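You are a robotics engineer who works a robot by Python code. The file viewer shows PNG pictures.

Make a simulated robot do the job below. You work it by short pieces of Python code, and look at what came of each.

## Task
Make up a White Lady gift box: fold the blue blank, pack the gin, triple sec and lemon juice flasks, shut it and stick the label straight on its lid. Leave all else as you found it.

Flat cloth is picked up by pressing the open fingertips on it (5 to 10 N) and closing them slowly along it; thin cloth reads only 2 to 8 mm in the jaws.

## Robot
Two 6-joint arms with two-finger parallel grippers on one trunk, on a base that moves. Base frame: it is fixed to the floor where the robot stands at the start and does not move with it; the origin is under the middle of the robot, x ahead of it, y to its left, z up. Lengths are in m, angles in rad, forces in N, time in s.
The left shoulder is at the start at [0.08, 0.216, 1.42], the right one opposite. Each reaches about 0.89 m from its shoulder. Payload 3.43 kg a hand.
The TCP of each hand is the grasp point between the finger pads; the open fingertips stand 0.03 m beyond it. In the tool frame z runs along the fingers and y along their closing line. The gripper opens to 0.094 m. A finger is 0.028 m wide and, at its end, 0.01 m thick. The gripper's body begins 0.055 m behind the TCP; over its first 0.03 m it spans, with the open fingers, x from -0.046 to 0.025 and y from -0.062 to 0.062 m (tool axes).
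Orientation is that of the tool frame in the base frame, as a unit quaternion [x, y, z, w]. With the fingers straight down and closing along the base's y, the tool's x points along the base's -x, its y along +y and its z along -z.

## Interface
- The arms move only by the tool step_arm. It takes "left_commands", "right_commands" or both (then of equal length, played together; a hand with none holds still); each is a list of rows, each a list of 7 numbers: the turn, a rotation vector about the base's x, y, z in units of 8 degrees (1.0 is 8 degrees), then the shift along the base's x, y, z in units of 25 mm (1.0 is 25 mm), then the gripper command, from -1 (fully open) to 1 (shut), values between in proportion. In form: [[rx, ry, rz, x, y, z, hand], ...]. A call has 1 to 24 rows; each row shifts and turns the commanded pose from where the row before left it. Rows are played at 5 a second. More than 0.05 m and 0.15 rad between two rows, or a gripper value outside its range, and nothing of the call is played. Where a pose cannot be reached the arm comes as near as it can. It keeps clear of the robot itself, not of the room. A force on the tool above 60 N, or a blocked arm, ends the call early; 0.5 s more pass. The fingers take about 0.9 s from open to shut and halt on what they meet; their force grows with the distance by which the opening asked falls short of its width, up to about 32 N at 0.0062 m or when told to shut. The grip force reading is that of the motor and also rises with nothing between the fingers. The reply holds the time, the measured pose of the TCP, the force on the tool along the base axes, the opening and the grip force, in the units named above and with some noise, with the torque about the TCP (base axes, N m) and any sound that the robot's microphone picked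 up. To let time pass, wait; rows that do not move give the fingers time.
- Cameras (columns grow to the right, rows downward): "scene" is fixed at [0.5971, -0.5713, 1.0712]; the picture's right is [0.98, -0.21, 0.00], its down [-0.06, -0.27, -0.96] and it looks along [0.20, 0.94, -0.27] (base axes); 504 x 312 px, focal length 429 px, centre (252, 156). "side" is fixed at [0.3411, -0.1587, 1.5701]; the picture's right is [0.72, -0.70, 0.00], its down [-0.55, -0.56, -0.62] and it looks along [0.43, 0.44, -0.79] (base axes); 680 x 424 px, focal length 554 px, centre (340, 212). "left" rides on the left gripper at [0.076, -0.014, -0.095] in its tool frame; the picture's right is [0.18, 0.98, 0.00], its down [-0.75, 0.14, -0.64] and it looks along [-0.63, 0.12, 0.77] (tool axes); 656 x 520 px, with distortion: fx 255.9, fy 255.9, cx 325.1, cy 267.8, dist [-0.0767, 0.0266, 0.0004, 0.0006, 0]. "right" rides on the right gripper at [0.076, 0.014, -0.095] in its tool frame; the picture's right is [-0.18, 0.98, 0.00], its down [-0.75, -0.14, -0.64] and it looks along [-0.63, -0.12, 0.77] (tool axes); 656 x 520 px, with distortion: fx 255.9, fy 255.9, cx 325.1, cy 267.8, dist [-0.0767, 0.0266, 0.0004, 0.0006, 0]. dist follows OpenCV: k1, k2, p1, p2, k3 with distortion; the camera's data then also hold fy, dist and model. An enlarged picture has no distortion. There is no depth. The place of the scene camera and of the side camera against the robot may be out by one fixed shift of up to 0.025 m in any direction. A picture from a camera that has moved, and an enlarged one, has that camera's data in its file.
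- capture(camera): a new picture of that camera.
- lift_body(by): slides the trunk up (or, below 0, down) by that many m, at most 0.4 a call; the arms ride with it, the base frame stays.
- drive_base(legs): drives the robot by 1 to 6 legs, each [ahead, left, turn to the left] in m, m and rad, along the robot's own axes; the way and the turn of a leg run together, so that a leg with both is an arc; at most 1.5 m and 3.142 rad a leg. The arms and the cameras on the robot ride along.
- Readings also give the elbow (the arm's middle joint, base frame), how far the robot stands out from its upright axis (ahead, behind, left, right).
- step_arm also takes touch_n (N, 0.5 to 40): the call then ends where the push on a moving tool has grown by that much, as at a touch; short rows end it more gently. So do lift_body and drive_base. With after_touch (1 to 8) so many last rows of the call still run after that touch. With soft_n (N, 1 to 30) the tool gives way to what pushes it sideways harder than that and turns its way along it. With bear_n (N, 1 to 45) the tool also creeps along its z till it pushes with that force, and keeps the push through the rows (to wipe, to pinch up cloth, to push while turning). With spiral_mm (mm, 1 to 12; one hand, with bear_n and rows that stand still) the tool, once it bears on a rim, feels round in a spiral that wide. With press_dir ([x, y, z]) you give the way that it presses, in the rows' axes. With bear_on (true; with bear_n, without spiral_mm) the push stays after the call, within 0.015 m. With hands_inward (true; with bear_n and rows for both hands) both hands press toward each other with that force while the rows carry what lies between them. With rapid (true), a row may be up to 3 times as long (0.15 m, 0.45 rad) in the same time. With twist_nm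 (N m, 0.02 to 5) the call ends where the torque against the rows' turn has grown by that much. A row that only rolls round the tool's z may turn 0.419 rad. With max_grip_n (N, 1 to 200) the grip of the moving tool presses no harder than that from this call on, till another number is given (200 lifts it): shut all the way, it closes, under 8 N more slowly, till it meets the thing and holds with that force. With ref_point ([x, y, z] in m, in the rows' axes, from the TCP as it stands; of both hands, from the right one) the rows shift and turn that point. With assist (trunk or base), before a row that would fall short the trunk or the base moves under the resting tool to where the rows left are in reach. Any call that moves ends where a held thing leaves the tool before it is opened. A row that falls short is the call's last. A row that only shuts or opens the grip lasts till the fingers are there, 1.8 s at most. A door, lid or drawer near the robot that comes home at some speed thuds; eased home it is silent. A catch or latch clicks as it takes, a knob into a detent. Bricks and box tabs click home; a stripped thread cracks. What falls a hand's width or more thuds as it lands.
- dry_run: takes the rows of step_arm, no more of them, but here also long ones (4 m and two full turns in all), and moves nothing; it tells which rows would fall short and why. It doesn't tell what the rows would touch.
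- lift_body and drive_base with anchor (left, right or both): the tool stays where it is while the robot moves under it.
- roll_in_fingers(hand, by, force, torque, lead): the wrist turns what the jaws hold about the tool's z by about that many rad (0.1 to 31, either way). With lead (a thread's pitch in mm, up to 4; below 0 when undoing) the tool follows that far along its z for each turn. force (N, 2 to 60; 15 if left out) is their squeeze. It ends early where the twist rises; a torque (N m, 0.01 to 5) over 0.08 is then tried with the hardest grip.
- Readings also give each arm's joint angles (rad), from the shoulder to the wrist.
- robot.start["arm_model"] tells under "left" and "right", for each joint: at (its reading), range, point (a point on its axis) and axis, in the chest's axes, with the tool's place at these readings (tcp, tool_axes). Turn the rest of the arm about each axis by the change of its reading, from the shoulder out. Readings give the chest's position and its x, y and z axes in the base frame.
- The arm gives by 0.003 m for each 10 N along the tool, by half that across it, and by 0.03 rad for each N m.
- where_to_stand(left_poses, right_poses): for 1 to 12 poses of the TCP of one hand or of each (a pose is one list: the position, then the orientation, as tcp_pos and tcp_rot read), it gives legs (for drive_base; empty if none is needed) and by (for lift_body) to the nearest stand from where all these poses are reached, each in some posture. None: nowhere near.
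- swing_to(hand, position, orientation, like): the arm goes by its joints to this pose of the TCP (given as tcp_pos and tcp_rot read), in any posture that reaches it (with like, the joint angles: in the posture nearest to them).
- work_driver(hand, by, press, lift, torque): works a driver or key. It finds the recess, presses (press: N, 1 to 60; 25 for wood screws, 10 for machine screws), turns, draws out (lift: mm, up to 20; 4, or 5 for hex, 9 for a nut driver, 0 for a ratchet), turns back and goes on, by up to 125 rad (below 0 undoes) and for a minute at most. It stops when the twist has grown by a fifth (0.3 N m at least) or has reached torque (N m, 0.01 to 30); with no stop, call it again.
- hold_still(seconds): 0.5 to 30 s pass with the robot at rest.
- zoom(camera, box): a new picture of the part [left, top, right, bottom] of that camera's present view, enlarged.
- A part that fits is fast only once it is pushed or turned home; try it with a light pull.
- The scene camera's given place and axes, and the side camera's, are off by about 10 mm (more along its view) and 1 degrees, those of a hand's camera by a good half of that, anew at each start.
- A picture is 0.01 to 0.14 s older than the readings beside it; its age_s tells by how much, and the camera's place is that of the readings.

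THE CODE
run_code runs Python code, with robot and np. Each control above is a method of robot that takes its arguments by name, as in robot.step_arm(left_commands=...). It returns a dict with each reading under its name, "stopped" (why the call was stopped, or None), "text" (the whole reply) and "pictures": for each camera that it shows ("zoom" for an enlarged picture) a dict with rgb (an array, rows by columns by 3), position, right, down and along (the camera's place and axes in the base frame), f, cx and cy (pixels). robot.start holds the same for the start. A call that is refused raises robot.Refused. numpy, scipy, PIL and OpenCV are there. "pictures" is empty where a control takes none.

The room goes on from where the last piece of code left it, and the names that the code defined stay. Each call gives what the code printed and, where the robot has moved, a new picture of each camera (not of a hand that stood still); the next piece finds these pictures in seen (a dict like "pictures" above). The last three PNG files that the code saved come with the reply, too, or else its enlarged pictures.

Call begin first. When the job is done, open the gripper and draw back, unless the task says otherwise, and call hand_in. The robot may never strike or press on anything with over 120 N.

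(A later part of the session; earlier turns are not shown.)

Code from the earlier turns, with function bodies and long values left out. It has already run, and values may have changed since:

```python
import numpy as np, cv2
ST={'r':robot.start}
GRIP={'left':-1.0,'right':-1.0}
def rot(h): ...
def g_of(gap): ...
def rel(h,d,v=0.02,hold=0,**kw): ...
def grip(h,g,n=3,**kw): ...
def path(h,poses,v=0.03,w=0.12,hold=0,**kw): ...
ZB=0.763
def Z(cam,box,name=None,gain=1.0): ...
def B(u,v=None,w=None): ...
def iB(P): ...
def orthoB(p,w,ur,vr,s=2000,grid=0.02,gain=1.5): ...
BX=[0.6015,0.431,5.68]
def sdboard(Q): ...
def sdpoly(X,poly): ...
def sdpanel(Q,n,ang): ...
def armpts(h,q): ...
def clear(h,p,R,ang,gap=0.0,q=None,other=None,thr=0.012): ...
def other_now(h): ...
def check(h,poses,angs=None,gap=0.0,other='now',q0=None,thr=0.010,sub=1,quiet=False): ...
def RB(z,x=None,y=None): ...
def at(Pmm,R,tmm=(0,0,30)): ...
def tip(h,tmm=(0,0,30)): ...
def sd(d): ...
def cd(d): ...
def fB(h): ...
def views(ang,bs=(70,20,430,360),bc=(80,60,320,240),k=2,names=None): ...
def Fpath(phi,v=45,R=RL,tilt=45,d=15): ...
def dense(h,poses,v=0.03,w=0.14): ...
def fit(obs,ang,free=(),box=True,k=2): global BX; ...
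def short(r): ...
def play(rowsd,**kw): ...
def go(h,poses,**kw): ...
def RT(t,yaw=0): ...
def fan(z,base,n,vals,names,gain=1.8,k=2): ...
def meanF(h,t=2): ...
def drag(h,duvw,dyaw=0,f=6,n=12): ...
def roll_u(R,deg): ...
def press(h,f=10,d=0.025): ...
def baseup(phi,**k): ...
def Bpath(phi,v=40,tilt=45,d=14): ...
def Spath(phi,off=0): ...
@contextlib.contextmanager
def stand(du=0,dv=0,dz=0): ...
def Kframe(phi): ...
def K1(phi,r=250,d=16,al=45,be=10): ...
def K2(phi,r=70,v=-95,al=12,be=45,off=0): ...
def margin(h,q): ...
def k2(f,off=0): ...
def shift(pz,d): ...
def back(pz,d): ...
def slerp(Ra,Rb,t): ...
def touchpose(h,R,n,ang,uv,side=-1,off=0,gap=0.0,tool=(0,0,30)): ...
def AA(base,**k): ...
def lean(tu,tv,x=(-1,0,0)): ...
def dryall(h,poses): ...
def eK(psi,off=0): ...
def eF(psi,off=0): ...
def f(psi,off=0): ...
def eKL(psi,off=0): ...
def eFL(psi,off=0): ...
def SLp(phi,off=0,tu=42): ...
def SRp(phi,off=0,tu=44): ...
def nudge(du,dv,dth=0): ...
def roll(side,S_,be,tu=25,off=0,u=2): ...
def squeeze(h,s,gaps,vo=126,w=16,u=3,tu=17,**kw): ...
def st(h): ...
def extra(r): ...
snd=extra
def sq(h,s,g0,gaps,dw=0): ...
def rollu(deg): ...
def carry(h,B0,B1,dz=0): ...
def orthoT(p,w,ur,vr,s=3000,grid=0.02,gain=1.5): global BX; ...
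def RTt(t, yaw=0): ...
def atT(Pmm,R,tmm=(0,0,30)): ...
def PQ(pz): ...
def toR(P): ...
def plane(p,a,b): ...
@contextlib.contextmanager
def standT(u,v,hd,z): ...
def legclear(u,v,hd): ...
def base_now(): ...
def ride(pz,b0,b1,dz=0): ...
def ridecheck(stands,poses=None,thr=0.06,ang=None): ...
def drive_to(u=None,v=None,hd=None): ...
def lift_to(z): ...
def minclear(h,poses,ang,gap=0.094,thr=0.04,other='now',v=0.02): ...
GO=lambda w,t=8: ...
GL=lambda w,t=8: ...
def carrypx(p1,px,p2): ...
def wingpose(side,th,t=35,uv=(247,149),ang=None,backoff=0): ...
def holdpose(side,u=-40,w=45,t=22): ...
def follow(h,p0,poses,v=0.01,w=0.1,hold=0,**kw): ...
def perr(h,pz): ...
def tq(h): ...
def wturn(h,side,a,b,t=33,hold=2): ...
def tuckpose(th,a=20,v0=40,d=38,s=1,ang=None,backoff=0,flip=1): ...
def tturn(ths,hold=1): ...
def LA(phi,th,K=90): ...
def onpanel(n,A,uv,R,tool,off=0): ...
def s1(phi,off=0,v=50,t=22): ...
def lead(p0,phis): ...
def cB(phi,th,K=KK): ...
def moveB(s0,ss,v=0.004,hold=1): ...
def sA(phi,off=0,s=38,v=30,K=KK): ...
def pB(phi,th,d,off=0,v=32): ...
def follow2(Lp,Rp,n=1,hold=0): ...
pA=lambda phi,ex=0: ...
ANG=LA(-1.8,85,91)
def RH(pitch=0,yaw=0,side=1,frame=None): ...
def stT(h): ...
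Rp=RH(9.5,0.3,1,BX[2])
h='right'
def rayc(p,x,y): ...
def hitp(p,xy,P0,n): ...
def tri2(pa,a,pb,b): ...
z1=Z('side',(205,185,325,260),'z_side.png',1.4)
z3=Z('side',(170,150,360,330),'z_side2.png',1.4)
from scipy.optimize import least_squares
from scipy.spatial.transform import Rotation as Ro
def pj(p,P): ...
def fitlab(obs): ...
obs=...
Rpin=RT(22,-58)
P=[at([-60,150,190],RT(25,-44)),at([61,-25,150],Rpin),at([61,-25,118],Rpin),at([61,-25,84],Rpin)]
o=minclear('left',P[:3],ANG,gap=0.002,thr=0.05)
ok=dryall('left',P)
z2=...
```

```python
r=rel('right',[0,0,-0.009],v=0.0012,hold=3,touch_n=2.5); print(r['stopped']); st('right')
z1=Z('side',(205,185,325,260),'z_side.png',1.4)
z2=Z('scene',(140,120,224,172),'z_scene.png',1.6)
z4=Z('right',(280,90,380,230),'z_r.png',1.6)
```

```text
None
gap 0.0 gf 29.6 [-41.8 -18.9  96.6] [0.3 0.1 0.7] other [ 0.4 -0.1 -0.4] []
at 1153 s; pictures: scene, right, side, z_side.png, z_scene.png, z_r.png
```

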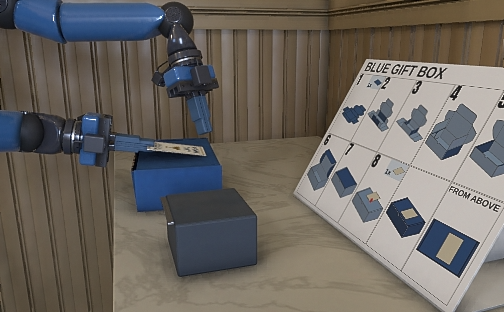

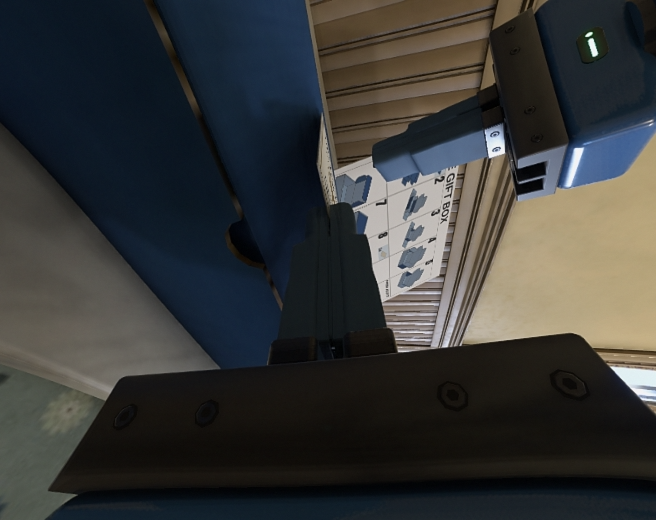

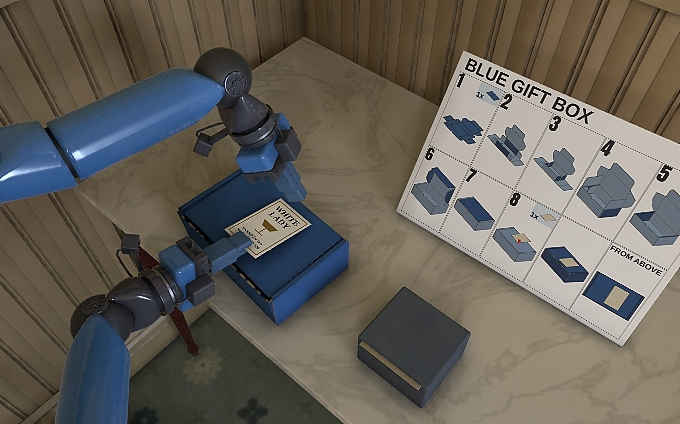

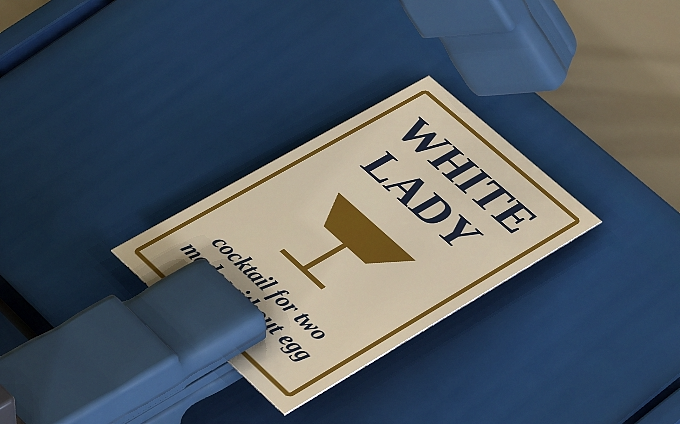

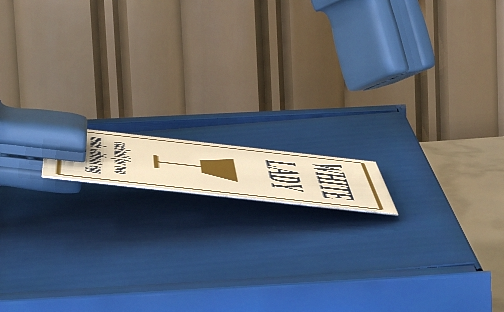

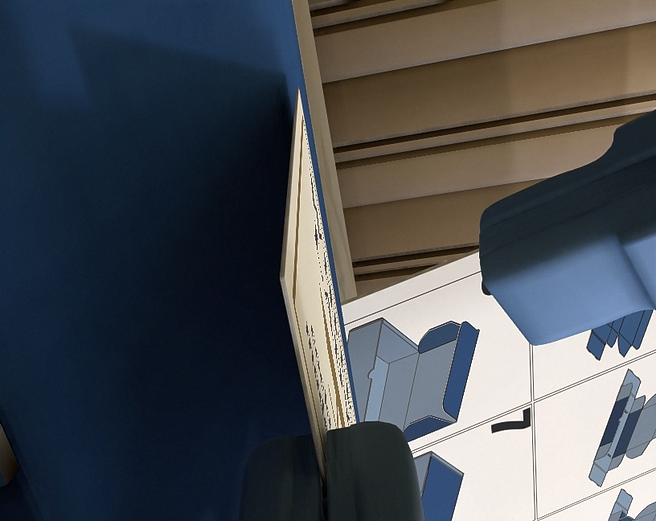

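```python
r=rel('right',[0,0,-0.0035],v=0.0008,hold=3,touch_n=2.5); print(r['stopped']); st('right')
z1=Z('side',(205,185,325,260),'z_side.png',1.4)
z2=Z('scene',(140,120,224,172),'z_scene.png',1.6)
z4=Z('right',(280,90,380,230),'z_r.png',1.6)
```

```text
None
gap 0.0 gf 30.0 [-41.9 -19.2  92.8] [0.1 1.4 0.9] other [-0.6 -0.3  0.5] []
at 1155 s; pictures: scene, side, z_side.png, z_scene.png, z_r.png
```

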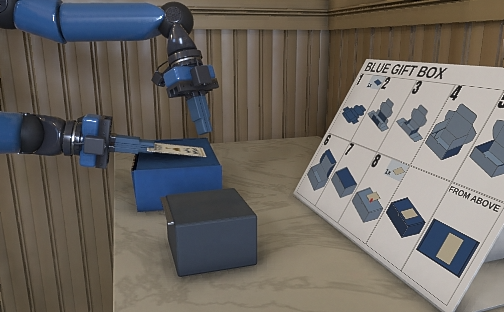

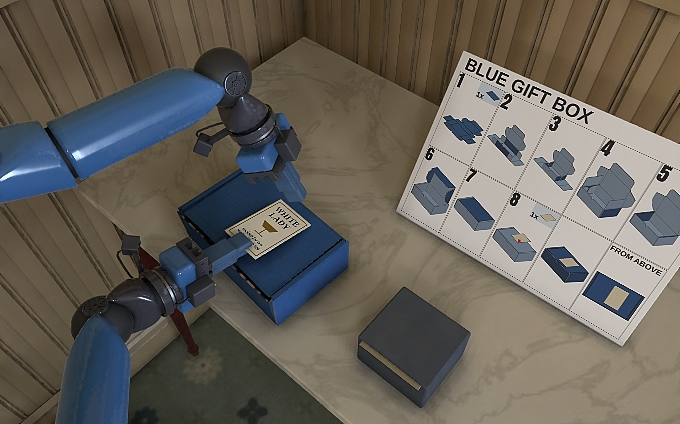

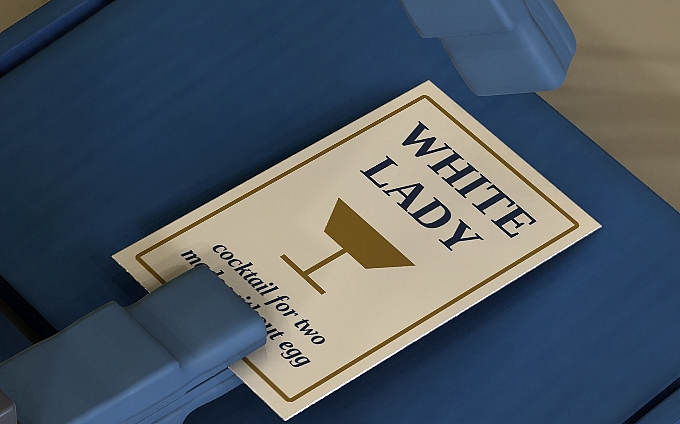

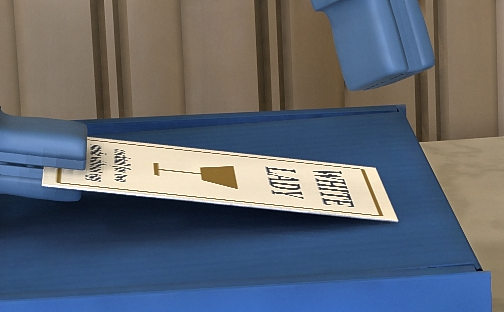

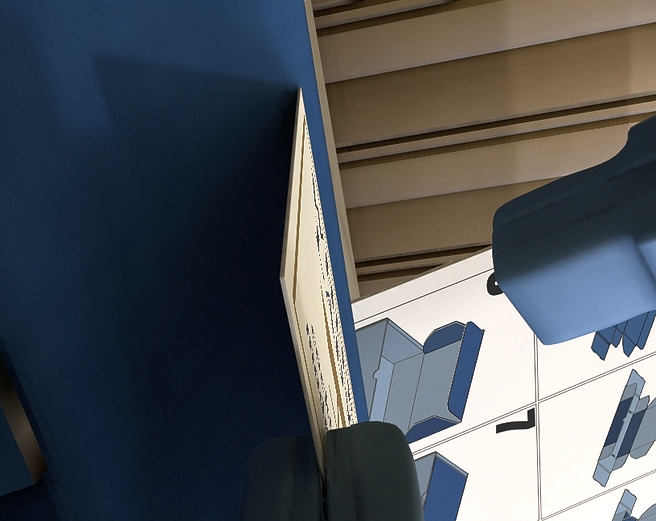

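```python
obs=[(z1,'FL',(428,80)),(z1,'FR',(602,226.5)),(z1,'NR',(286,420)),(z1,'NL',(111,256)),(z2,'FL',(375.5,167)),(z2,'FR',(398.5,222)),(z2,'NR',(42,186))]
x=fitlab(obs)
if abs(x[3])<1.0:
    path('left',[at([60,-25,94],Rpin)],v=0.006,w=0.05,hold=1); st('left')
    r=rel('left',[0,0,-0.016],v=0.0008,touch_n=2); print(r['stopped']); st('left')
    r=robot.hold_still(seconds=1.0); print(r['left_force'] if 'left_force' in r else [k for k in r])
    z2=Z('scene',(140,120,224,172),'z_scene.png',1.6)
    z4=Z('right',(280,90,380,230),'z_r.png',1.6)
```

```text
c [  1.5 -19.9  87.3] ypr [0.34 9.48 0.01] LW [114.5  76.4] res [ 0.4 -0.7  0.5 -0.8 -0.3  0.6  0.3 -0.2 -0.9  0.7 -0.7  0.4  0.2 -0.2]
FL [57.7 18.7 77.9]
FR [ 58.1 -57.7  77.9]
NR [-54.8 -58.4  96.7]
NL [-55.2  18.   96.7]
gap 0.0001 gf 21.8 [ 60.9 -24.8  93.8] [1.  0.1 0.7] other [ 0.6  0.4 -0.7] []
STOP: stopped in row 17 (left hand): the force on the tool changed by as much as was asked; the commanded pose now lies on the row's line, as far along as t
stopped in row 17 (left hand): the force on the tool changed by as much as was asked; the commanded pose now lies on the row's line, as far along as the tool got
gap 0.0001 gf 21.7 [ 61.1 -25.4  83.3] [-0.5  0.2  1.7] other [-0.1 -1.4  0.5] ["stopped in row 17 (left hand): the force on the tool changed by as much as was asked; the commanded pose now lies on the row's line, as far along as the tool got"]
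['stopped', 'text', 'clock', 'left_tcp_pos', 'left_tcp_rot', 'left_wrist_force', 'left_mean force', 'left_ft_torque', 'left_finger_gap', 'left_finger_force', 'left_joint angles', 'left_elbow', 'right_tcp_pos', 'right_tcp_rot', 'right_wrist_force', 'right_mean force', 'right_ft_torque', 'right_finger_gap', 'right_finger_force', 'right_joint angles', 'right_elbow', 'trunk travel left (down, up)', 'robot x, y, heading', 'stands out', 'chest position', 'chest axes', 'pictures']
at 1161 s; pictures: scene, left, side, z_scene.png, z_r.png
```

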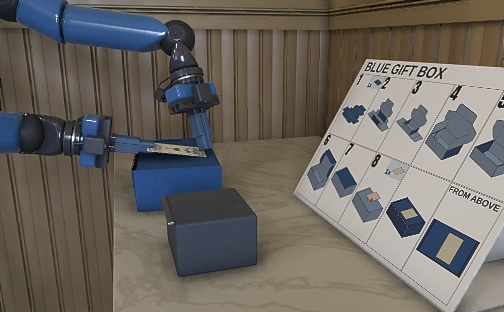

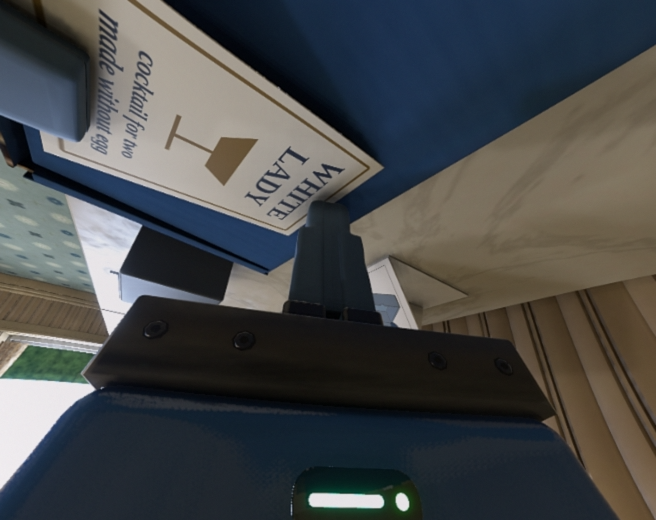

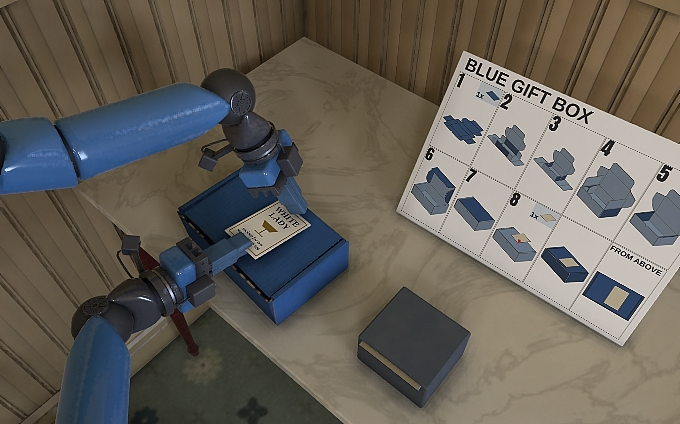

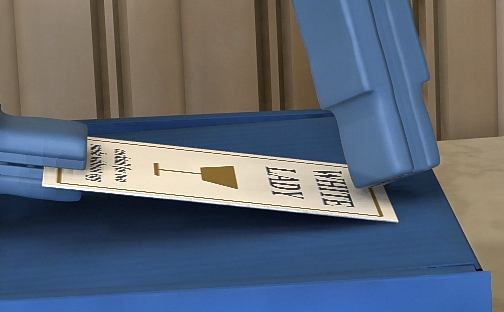

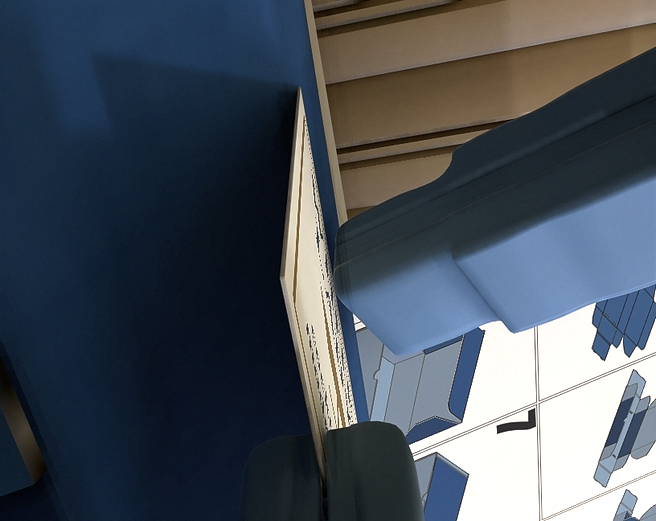

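```python
print(r['left_mean force'], r['right_mean force'])
r=play({'left':[[0,0,0,0,0,0,GRIP['left']]]*6},bear_n=3,bear_on=True,press_dir=[0,0,-1]); print(r['stopped'], r.get('left_mean force'), r.get('right_mean force')); st('left')
r=grip('right',g_of(0.006),n=5); print(r['stopped'], r.get('left_mean force'), r.get('right_mean force')); st('right'); st('left')
z1=Z('side',(205,185,325,260),'z_side.png',1.4)
z2=Z('scene',(130,120,224,178),'z_scene.png',1.6)
z4=Z('right',(280,90,380,230),'z_r.png',1.6)
```

```text
[-0.13, -0.73, 1.45] [0.25, 0.13, 0.08]
None [0.36, -0.8, 2.47] [0.0, 0.55, -0.08]
gap 0.0001 gf 22.1 [ 61.3 -24.2  82.9] [0.  0.1 3.4] other [0.9 0.3 0. ] []
None [-0.2, -0.43, 3.19] [-0.04, 0.16, -0.11]
gap 0.0062 gf 0.3 [-42.2 -20.   92.5] [-0.1  0.4 -0.1] other [ 0.2 -0.7  3.4] []
gap 0.0001 gf 22.1 [ 60.2 -23.6  82.8] [ 0.2 -0.7  3.4] other [-0.1  0.4 -0.1] []
at 1165 s; pictures: scene, right, side, z_side.png, z_scene.png, z_r.png
```

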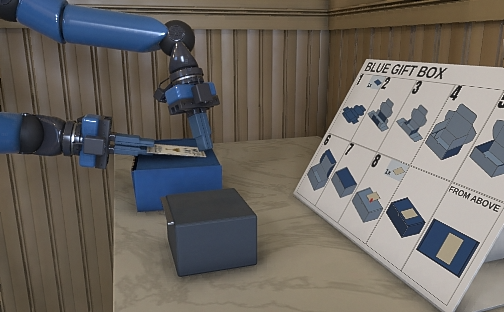

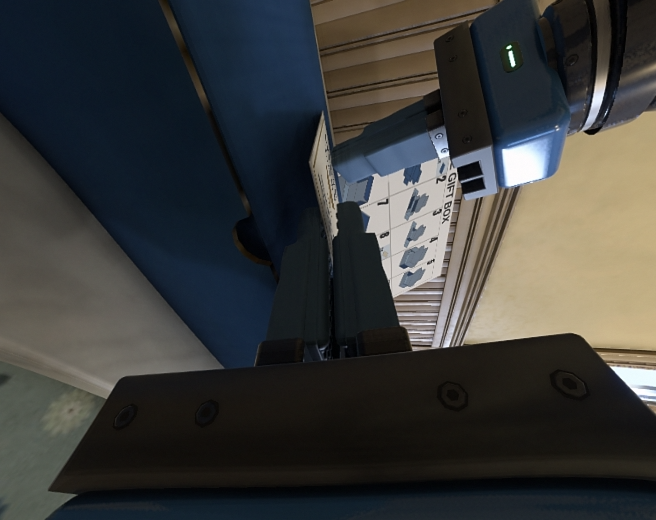

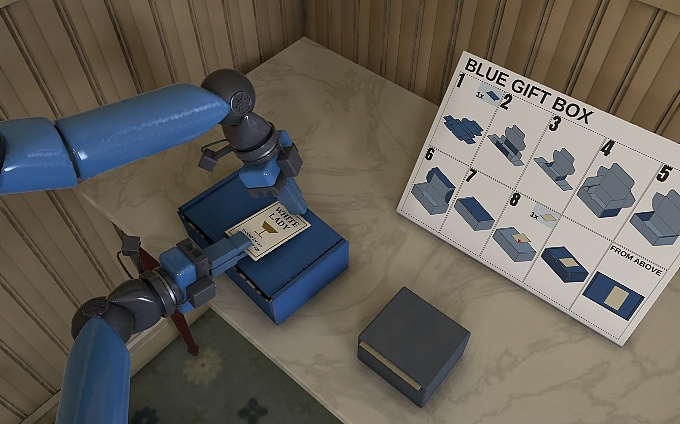

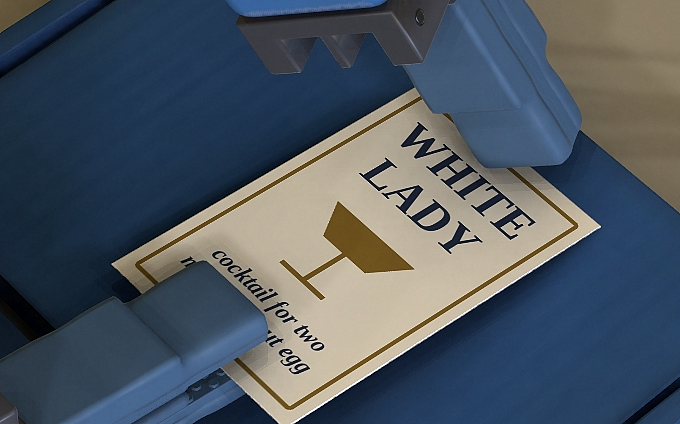

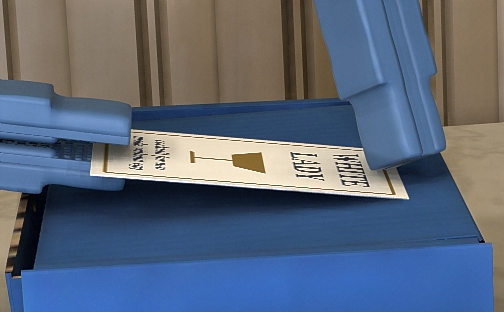

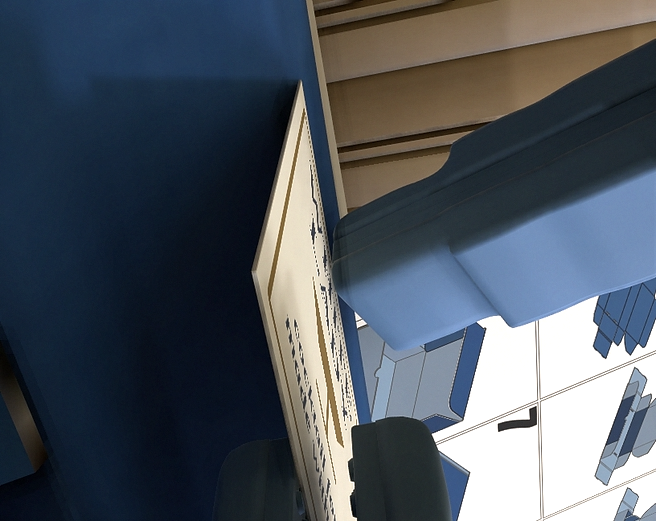

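```python
r=rel('right',[-0.019,0,0.0],v=0.0015,hold=2,touch_n=3); print(r['stopped'], snd(r)); st('right'); st('left')
z1=Z('side',(205,185,325,265),'z_side.png',1.4)
z2=Z('scene',(130,120,224,178),'z_scene.png',1.6)
```

```text
None []
gap 0.0062 gf 0.0 [-61.9 -19.   93.6] [0. 0. 0.] other [-0.9 -0.9  2.8] []
gap 0.0001 gf 22.1 [ 60.1 -23.7  81.5] [-0.9 -0.9  2.8] other [0. 0. 0.] []
at 1168 s; pictures: scene, right, side, z_side.png, z_scene.png
```

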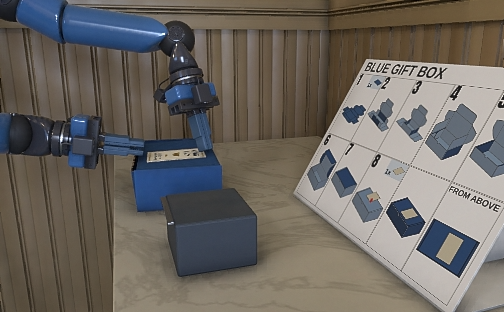

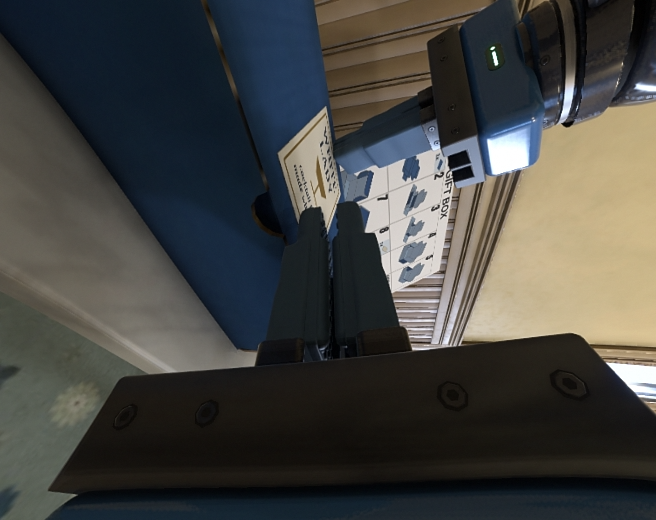

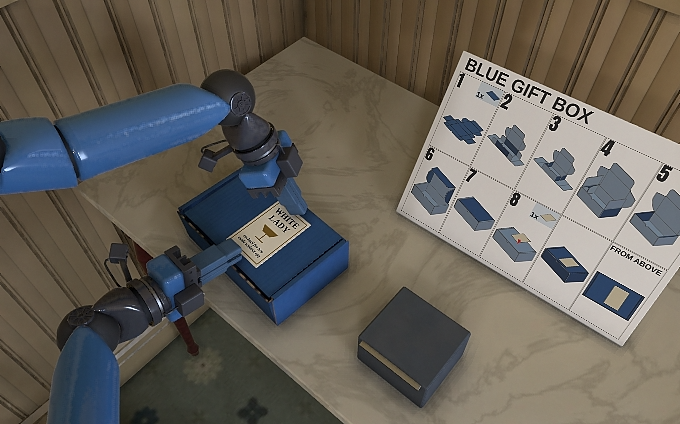

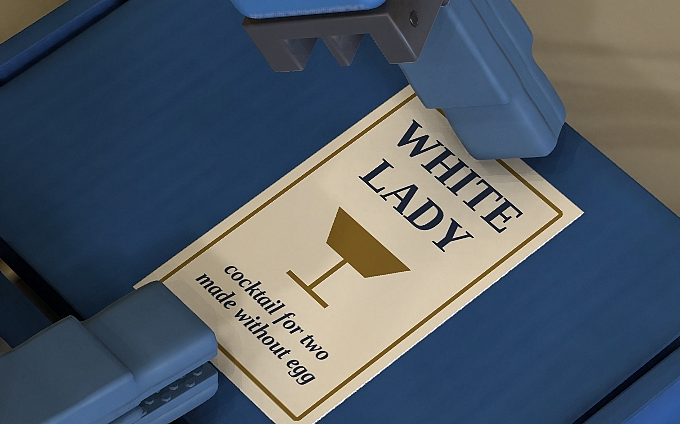

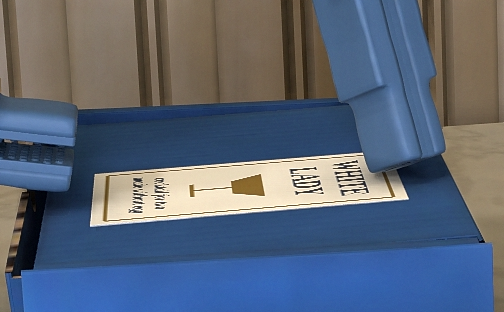

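```python
P=[at([-70,-20,108],Rp),at([-115,-40,135],Rp)]
o=minclear('right',P,ANG,gap=0.006,thr=0.03)
if dryall('right',P):
    path('right',P,v=0.01,w=0.05,hold=1); st('right'); st('left')
z1=Z('side',(205,190,325,280),'z_side.png',1.4)
z2=Z('scene',(130,120,224,178),'z_scene.png',1.6)
z3=Z('side',(170,150,360,330),'z_side2.png',1.4)
```

```text
maxerr 0.0000 {'fing:F': (20, 0), 'fing:lid': (19, 0), 'fing:tuck': (22, 0)}
every row is in reach
gap 0.0062 gf 0.1 [-114.2  -40.   133.8] [-0.4 -0.2 -1. ] other [-0.1  0.5  2.4] []
gap 0.0001 gf 21.7 [ 60.1 -23.7  81.5] [-0.1  0.5  2.4] other [-0.4 -0.2 -1. ] []
at 1170 s; pictures: scene, right, side, z_side.png, z_scene.png, z_side2.png
```

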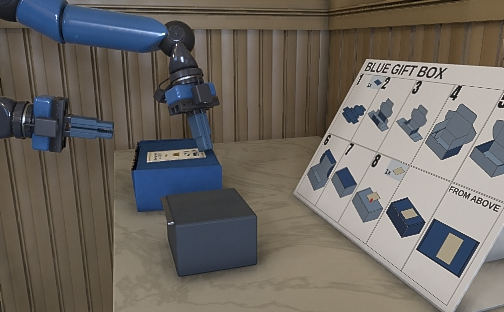

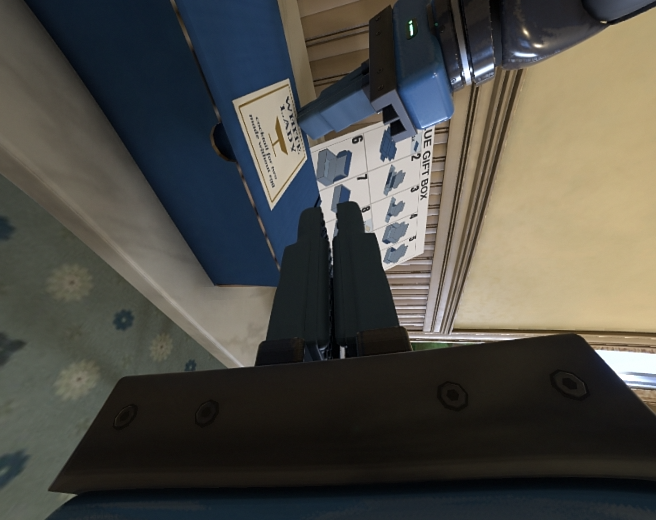

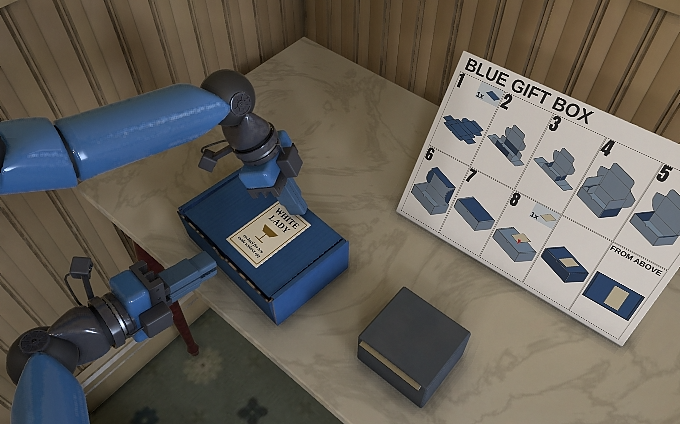

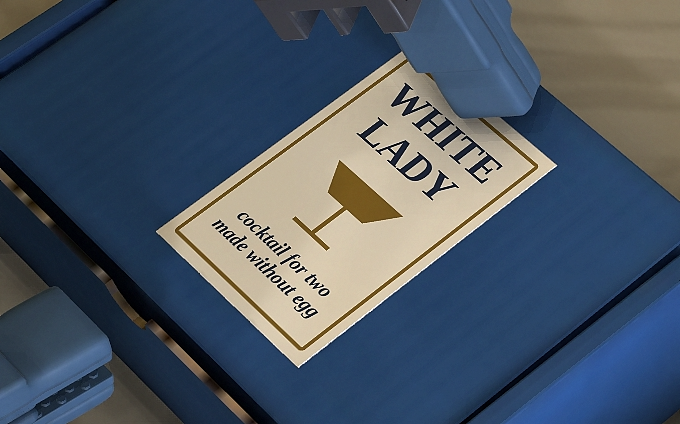

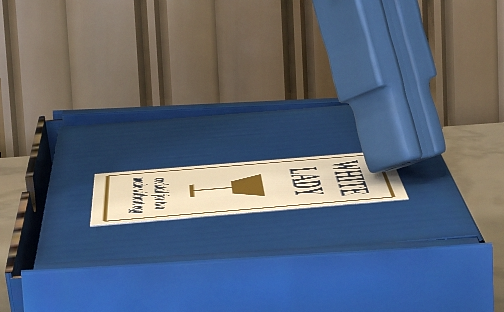

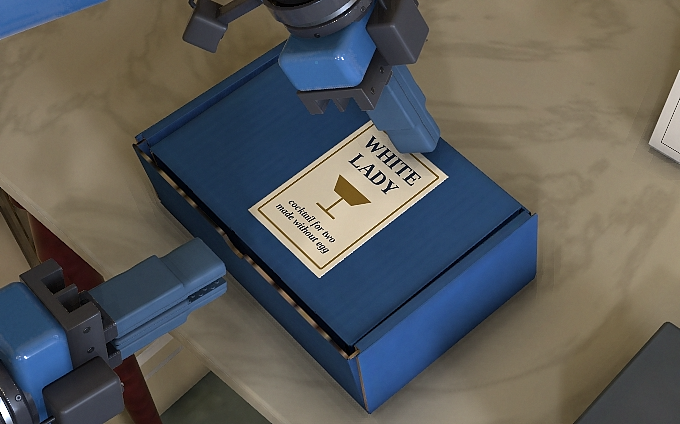

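```python
obs=[(z1,'FR',(556.5,165)),(z1,'NR',(299,367.5)),(z1,'NL',(156,231)),(z2,'FR',(409,197.5)),(z2,'NR',(90,226.5)),(z2,'NL',(94.5,173.5))]
x=fitlab(obs)
nl=np.array([-np.sin(np.radians(1.8)),0,1.]); P0=B(0,0,0.0755)
for nm,a in [('front edge',(0,152)),('front edge',(150,300)),('front edge',(275,424)),('back edge',(545,87)),('back edge',(680,196)),('right edge',(465,424)),('right edge',(680,240))]:
    print(nm,(iB(hitp(z1,a,P0,nl))*1000).round(1))
```

```text
c [  0.4 -19.7  76.6] ypr [ 0.38 -1.86  0.23] LW [114.3  76.3] res [ 0.8 -0.9 -0.2  0.2 -0.1  0.1 -1.2  0.6  0.4 -0.1  0.  -0.1]
FL [57.2 18.8 78.6]
FR [ 57.7 -57.5  78.3]
NR [-56.5 -58.3  74.6]
NL [-57.   18.   74.9]
front edge [-75.   84.4  73.1]
front edge [-74.9  -2.1  73.1]
front edge [-74.9 -68.8  73.1]
back edge [ 77.6 -29.   77.9]
back edge [ 78.6 -96.4  78. ]
right edge [ -31.7 -112.    74.5]
right edge [  66.1 -109.5   77.6]
at 1170 s; pictures: none, as the robot has not moved
```

```python
r=play({'left':[[0,0,0,0,0,0,GRIP['left']]]*10},bear_n=10,press_dir=[0,0,-1]); print(r['stopped'], r.get('left_mean force'), snd(r)); st('left')
r=rel('left',[0,0,0.02],v=0.005,hold=1); st('left')
P=[at([-130,-120,160],RH(15,0,1,BX[2]))]
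o=minclear('right',P,ANG,gap=0.006,thr=0.04)
if dryall('right',P):
    path('right',P,v=0.012,w=0.05,hold=1); st('right'); print(ST['r']['right_joint angles'])
Rpr=RT(10,-45)
pts=[(0,-20),(-42,-20),(-42,3),(-42,-43),(0,-45),(0,5),(42,3),(42,-43),(20,-20),(-20,-20)]
off=Rpr.apply([0.011,0,0])*1000; print(off)
for u,v in pts:
    P=[at([u-off[0],v-off[1],100],Rpr),at([u-off[0],v-off[1],72],Rpr)]
    print(u,v,dryall('left',P))
z3=Z('side',(170,150,360,330),'z_side2.png',1.4)
```

```text
None [-2.32, 0.24, 9.24] []
gap 0.0001 gf 21.9 [ 60.2 -23.8  81.3] [-1.5  0.   6.9] other [ 0.2 -0.3  0.5] []
gap 0.0001 gf 21.8 [ 61.6 -24.9  96.7] [0.  0.8 0.3] other [ 0.5 -0.2 -0.9] []
maxerr 0.0000 {}
every row is in reach
gap 0.0062 gf 0.1 [-129.3 -119.9  162.2] [-0.2 -0.5  0. ] other [0.4 0.4 0. ] []
[-0.81, -0.459, 0.0, 2.028, 1.85, 1.18, -0.108]
[-7.6707  7.6493 -1.9101]
every row is in reach
0 -20 True
every row is in reach
-42 -20 True
every row is in reach
-42 3 True
every row is in reach
-42 -43 True
every row is in reach
0 -45 True
every row is in reach
0 5 True
every row is in reach
42 3 True
every row is in reach
42 -43 True
every row is in reach
20 -20 True
every row is in reach
-20 -20 True
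at 1176 s; pictures: scene, right, left, side, z_side2.png
```

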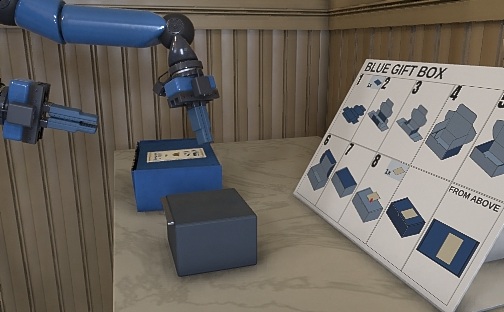

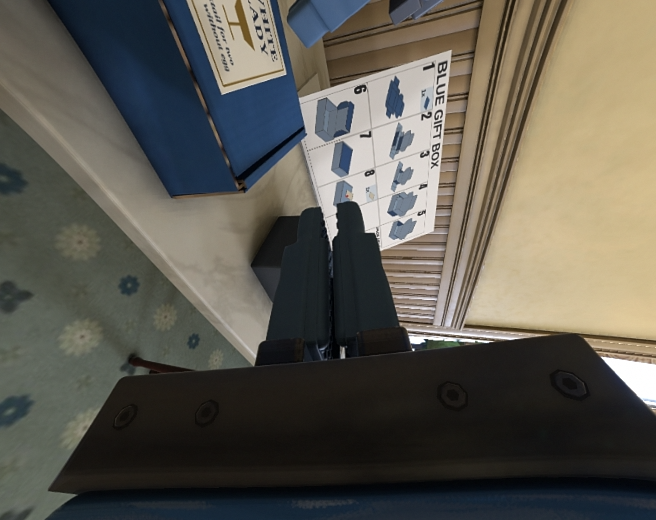

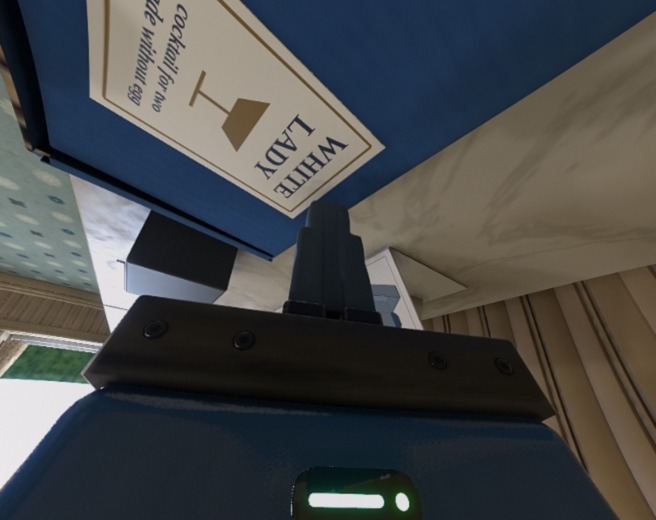

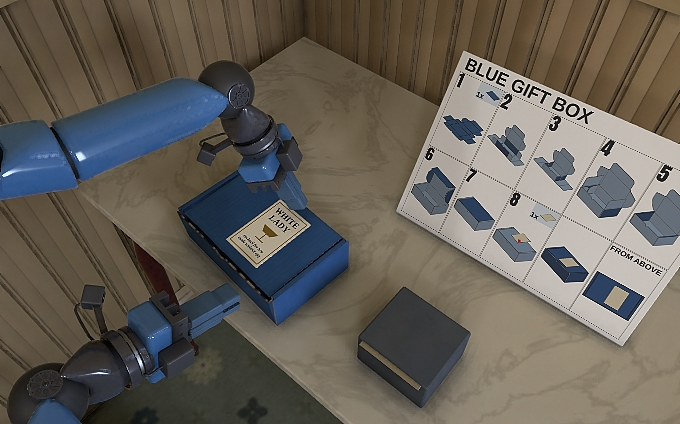

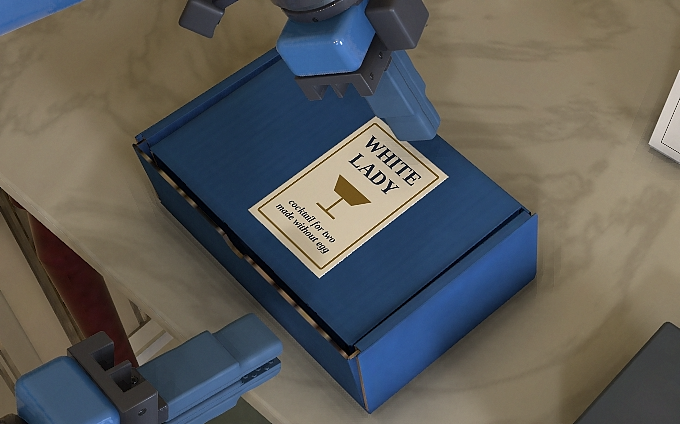

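```python
def dab(u,v,f=12,n=10):
    wl=76.6+u*0.0325
    pz=at([u-off[0],v-off[1],wl+14],Rpr)
    o=minclear('left',[at([*tip('left')[:2],max(tip('left')[2],94)],rot('left')),pz],ANG,gap=0.002,thr=0.02)
    if any(k.endswith('ohand') or k.startswith('body') for k in o): raise RuntimeError(str(o))
    path('left',[pz],v=0.012,w=0.08,hold=1)
    r=rel('left',[0,0,-0.018],v=0.0012,touch_n=3)
    if not r['stopped']: raise RuntimeError('no touch')
    t0=tip('left')
    r=play({'left':[[0,0,0,0,0,0,GRIP['left']]]*n},bear_n=f,press_dir=[0,0,-1])
    print((u,v),'touch',t0.round(1),'end',tip('left').round(1),r['stopped'],r.get('left_mean force'),snd(r))
    t=tip('left'); path('left',[at([t[0],t[1],95],rot('left'))],v=0.006,w=0.05)
dab(0,-20); dab(-42,-20)
z2=Z('scene',(125,120,228,182),'z_scene.png',1.6)
z3=Z('side',(170,150,360,330),'z_side2.png',1.4)
```

```text
maxerr 0.0000 {'fing:K': (18, 0), 'fing:lid': (10, 2)}
STOP: stopped in row 13 (left hand): the force on the tool changed by as much as was asked; the commanded pose now lies on the row's line, as far along as t
(0, -20) touch [  7.3 -28.7  76.9] end [  7.5 -28.7  76.4] None [-2.14, 0.81, 10.56] []
maxerr 0.0000 {'fing:lid': (10, 3)}
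STOP: stopped in row 14 (left hand): the force on the tool changed by as much as was asked; the commanded pose now lies on the row's line, as far along as t
(-42, -20) touch [-34.7 -27.1  76.6] end [-34.6 -27.1  76.1] None [-1.79, 0.6, 11.13] []
at 1192 s; pictures: scene, left, side, z_scene.png, z_side2.png
```

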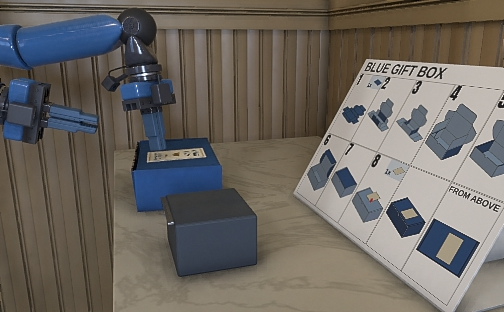

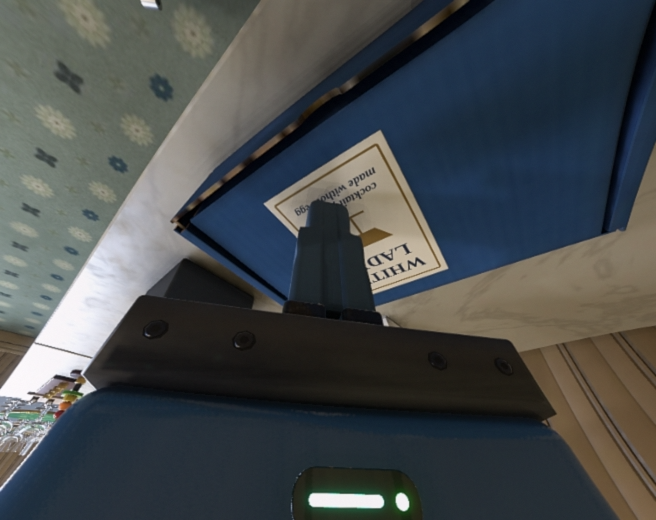

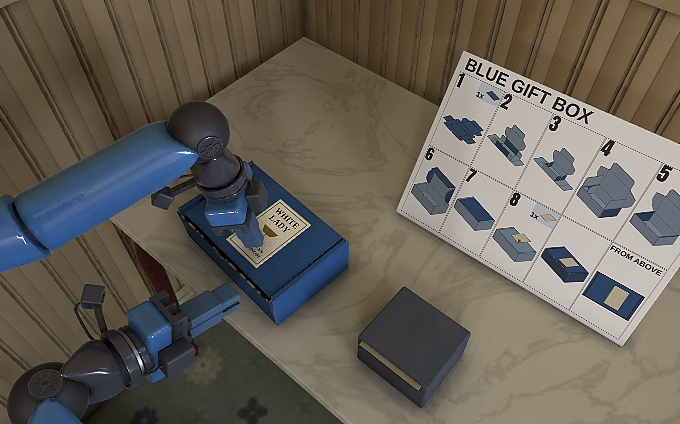

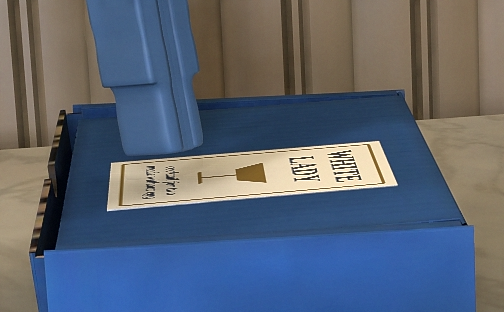

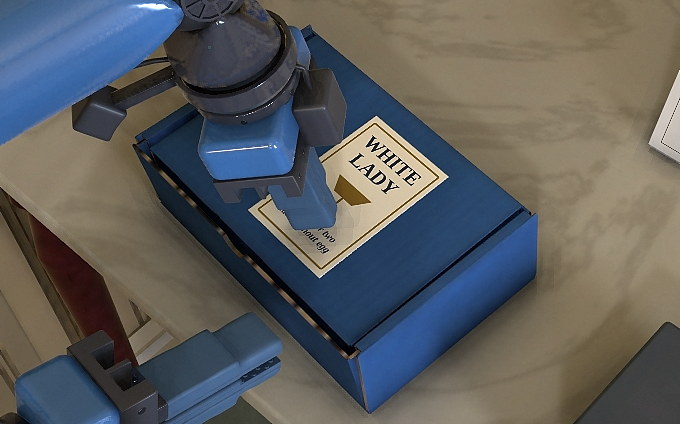

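```python
for u,v in [(-45,6),(-45,-46),(-15,-46),(15,-46),(45,-46),(45,6),(15,6),(-15,6),(22,-20)]:
    dab(u,v,f=12,n=8)
z2=Z('scene',(125,120,228,182),'z_scene.png',1.6)
z3=Z('side',(170,150,360,330),'z_side2.png',1.4)
```

```text
maxerr 0.0000 {'fing:lid': (10, 2)}
STOP: stopped in row 13 (left hand): the force on the tool changed by as much as was asked; the commanded pose now lies on the row's line, as far along as t
(-45, 6) touch [-37.8  -1.9  76.1] end [-37.7  -1.8  75.6] None [-1.88, 0.53, 10.61] []
maxerr 0.0000 {'fing:lid': (10, 3)}
STOP: stopped in row 14 (left hand): the force on the tool changed by as much as was asked; the commanded pose now lies on the row's line, as far along as t
(-45, -46) touch [-37.4 -53.8  75.1] end [-37.4 -53.8  74.6] None [-1.96, 0.92, 10.4] []
maxerr 0.0000 {'fing:lid': (10, 2)}
STOP: stopped in row 13 (left hand): the force on the tool changed by as much as was asked; the commanded pose now lies on the row's line, as far along as t
(-15, -46) touch [ -8.6 -54.6  77.1] end [ -8.6 -54.6  76.6] None [-1.97, 1.26, 10.67] []
maxerr 0.0000 {'fing:lid': (10, 2)}
STOP: stopped in row 15 (left hand): the force on the tool changed by as much as was asked; the commanded pose now lies on the row's line, as far along as t
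(15, -46) touch [ 23.2 -53.5  77.2] end [ 23.2 -53.5  76.8] None [-0.57, 0.41, 10.27] []
maxerr 0.0000 {'fing:lid': (10, 2), 'fing:K': (18, 2)}
STOP: stopped in row 15 (left hand): the force on the tool changed by as much as was asked; the commanded pose now lies on the row's line, as far along as t
STOP: left hand out of reach, approached as far as the arm can: row 1 (row 1: the arm is stretched; short by 0.0 m and 0.0 rad)
(45, -46) touch [ 51.1 -53.6  80.8] end [ 51.1 -53.7  80.6] None None []
maxerr 0.0000 {'fing:lid': (10, 3), 'fing:K': (18, 3)}
STOP: stopped in row 13 (left hand): the force on the tool changed by as much as was asked; the commanded pose now lies on the row's line, as far along as t
(45, 6) touch [52.6 -1.2 78.9] end [52.9 -1.4 78.4] None [-3.28, 0.63, 10.66] []
maxerr 0.0000 {'fing:K': (20, 0), 'fing:lid': (10, 2)}
STOP: stopped in row 15 (left hand): the force on the tool changed by as much as was asked; the commanded pose now lies on the row's line, as far along as t
(15, 6) touch [22.7 -2.1 77.4] end [22.8 -2.2 76.8] None [-2.29, 0.68, 10.31] []
maxerr 0.0000 {'fing:lid': (10, 2)}
STOP: stopped in row 13 (left hand): the force on the tool changed by as much as was asked; the commanded pose now lies on the row's line, as far along as t
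(-15, 6) touch [-7.4 -2.  76.2] end [-7.5 -2.  75.8] None [-0.37, 0.28, 10.18] []
maxerr 0.0000 {'fing:lid': (10, 3)}
STOP: stopped in row 13 (left hand): the force on the tool changed by as much as was asked; the commanded pose now lies on the row's line, as far along as t
(22, -20) touch [ 30.9 -26.4  78.6] end [ 30.9 -26.4  78.2] None [-0.66, 0.2, 10.26] []
at 1256 s; pictures: scene, left, side, z_scene.png, z_side2.png
```

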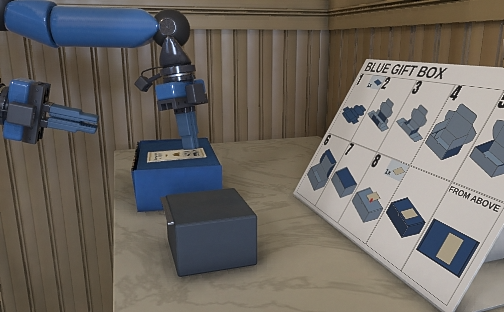

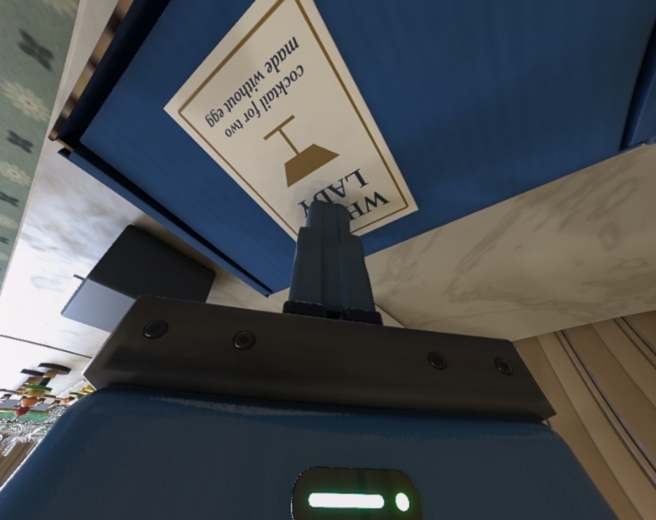

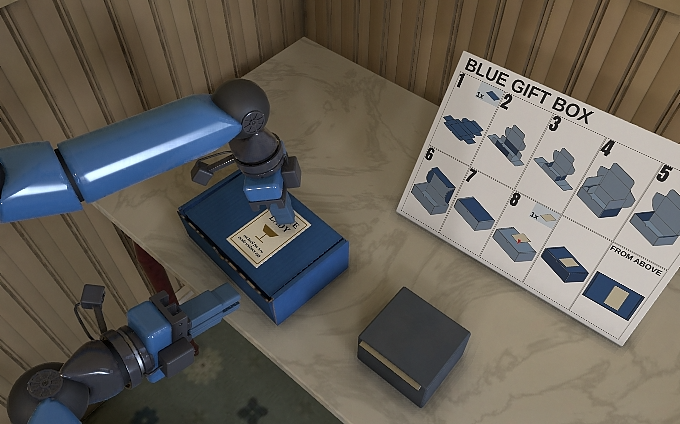

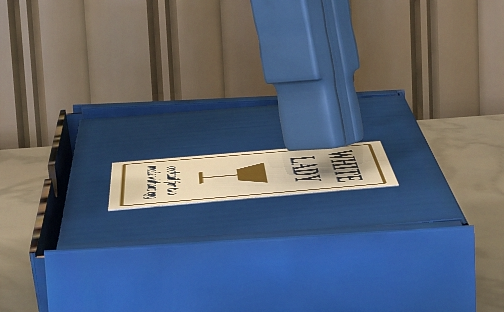

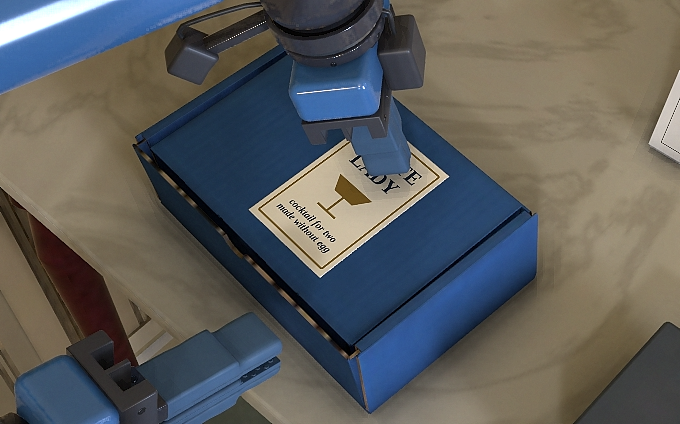

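```python
Rpr=RT(28,-40); off=Rpr.apply([0.012,0,0])*1000
def dab2(u,v,f=12,n=8,lift=True):
    wl=76.6+u*0.0325
    pz=at([u-off[0],v-off[1],wl+17],Rpr)
    t=tip('left')
    P=[at([t[0],t[1],105],rot('left')),at([u-off[0],v-off[1],105],Rpr),pz]
    o=minclear('left',P,ANG,gap=0.002,thr=0.02)
    if any(k.endswith('ohand') or k.startswith('body') for k in o) or not dryall('left',P+[at([u-off[0],v-off[1],wl-5],Rpr)]): raise RuntimeError(str(o))
    path('left',P,v=0.012,w=0.08,hold=1)
    r=rel('left',[0,0,-0.018],v=0.0012,touch_n=3)
    if not r['stopped']: raise RuntimeError('no touch')
    t0=tip('left')
    r=play({'left':[[0,0,0,0,0,0,GRIP['left']]]*n},bear_n=f,press_dir=[0,0,-1])
    print((u,v),'touch',t0.round(1),'end',tip('left').round(1),r['stopped'],r.get('left_mean force'),snd(r))
    if lift:
        t=tip('left'); path('left',[at([t[0],t[1],100],rot('left'))],v=0.006,w=0.05)
dab2(46,-47)
za=Z('scene',(125,120,228,182),'z_scene_a.png',1.6)
dab2(0,-20,f=5,n=5,lift=False)
r=play({'left':[[0,0,0,-0.04,0,0,GRIP['left']]]*6},bear_n=5,press_dir=[0,0,-1]); print(r['stopped']); st('left')
t=tip('left'); path('left',[at([t[0],t[1],105],rot('left'))],v=0.006,w=0.05,hold=1)
zb=Z('scene',(125,120,228,182),'z_scene_b.png',1.6)
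```

```text
maxerr 0.0000 {'fing:lid': (9, 5)}
every row is in reach
STOP: stopped in row 12 (left hand): the force on the tool changed by as much as was asked; the commanded pose now lies on the row's line, as far along as t
(46, -47) touch [ 55.1 -53.5  83.4] end [ 55.1 -53.7  83. ] None [-1.46, 0.5, 10.2] []
maxerr 0.0000 {'fing:lid': (9, 4)}
every row is in reach
STOP: stopped in row 13 (left hand): the force on the tool changed by as much as was asked; the commanded pose now lies on the row's line, as far along as t
(0, -20) touch [  9.4 -25.1  80.8] end [  9.3 -25.   80.6] None [-0.08, 0.12, 3.87] []
None
gap 0.0001 gf 22.2 [  5.3 -26.7  81.3] [ 2.3 -0.1  4.6] other [0.3 0.1 0.1] []
at 1274 s; pictures: scene, left, side, z_scene_a.png, z_scene_b.png
```

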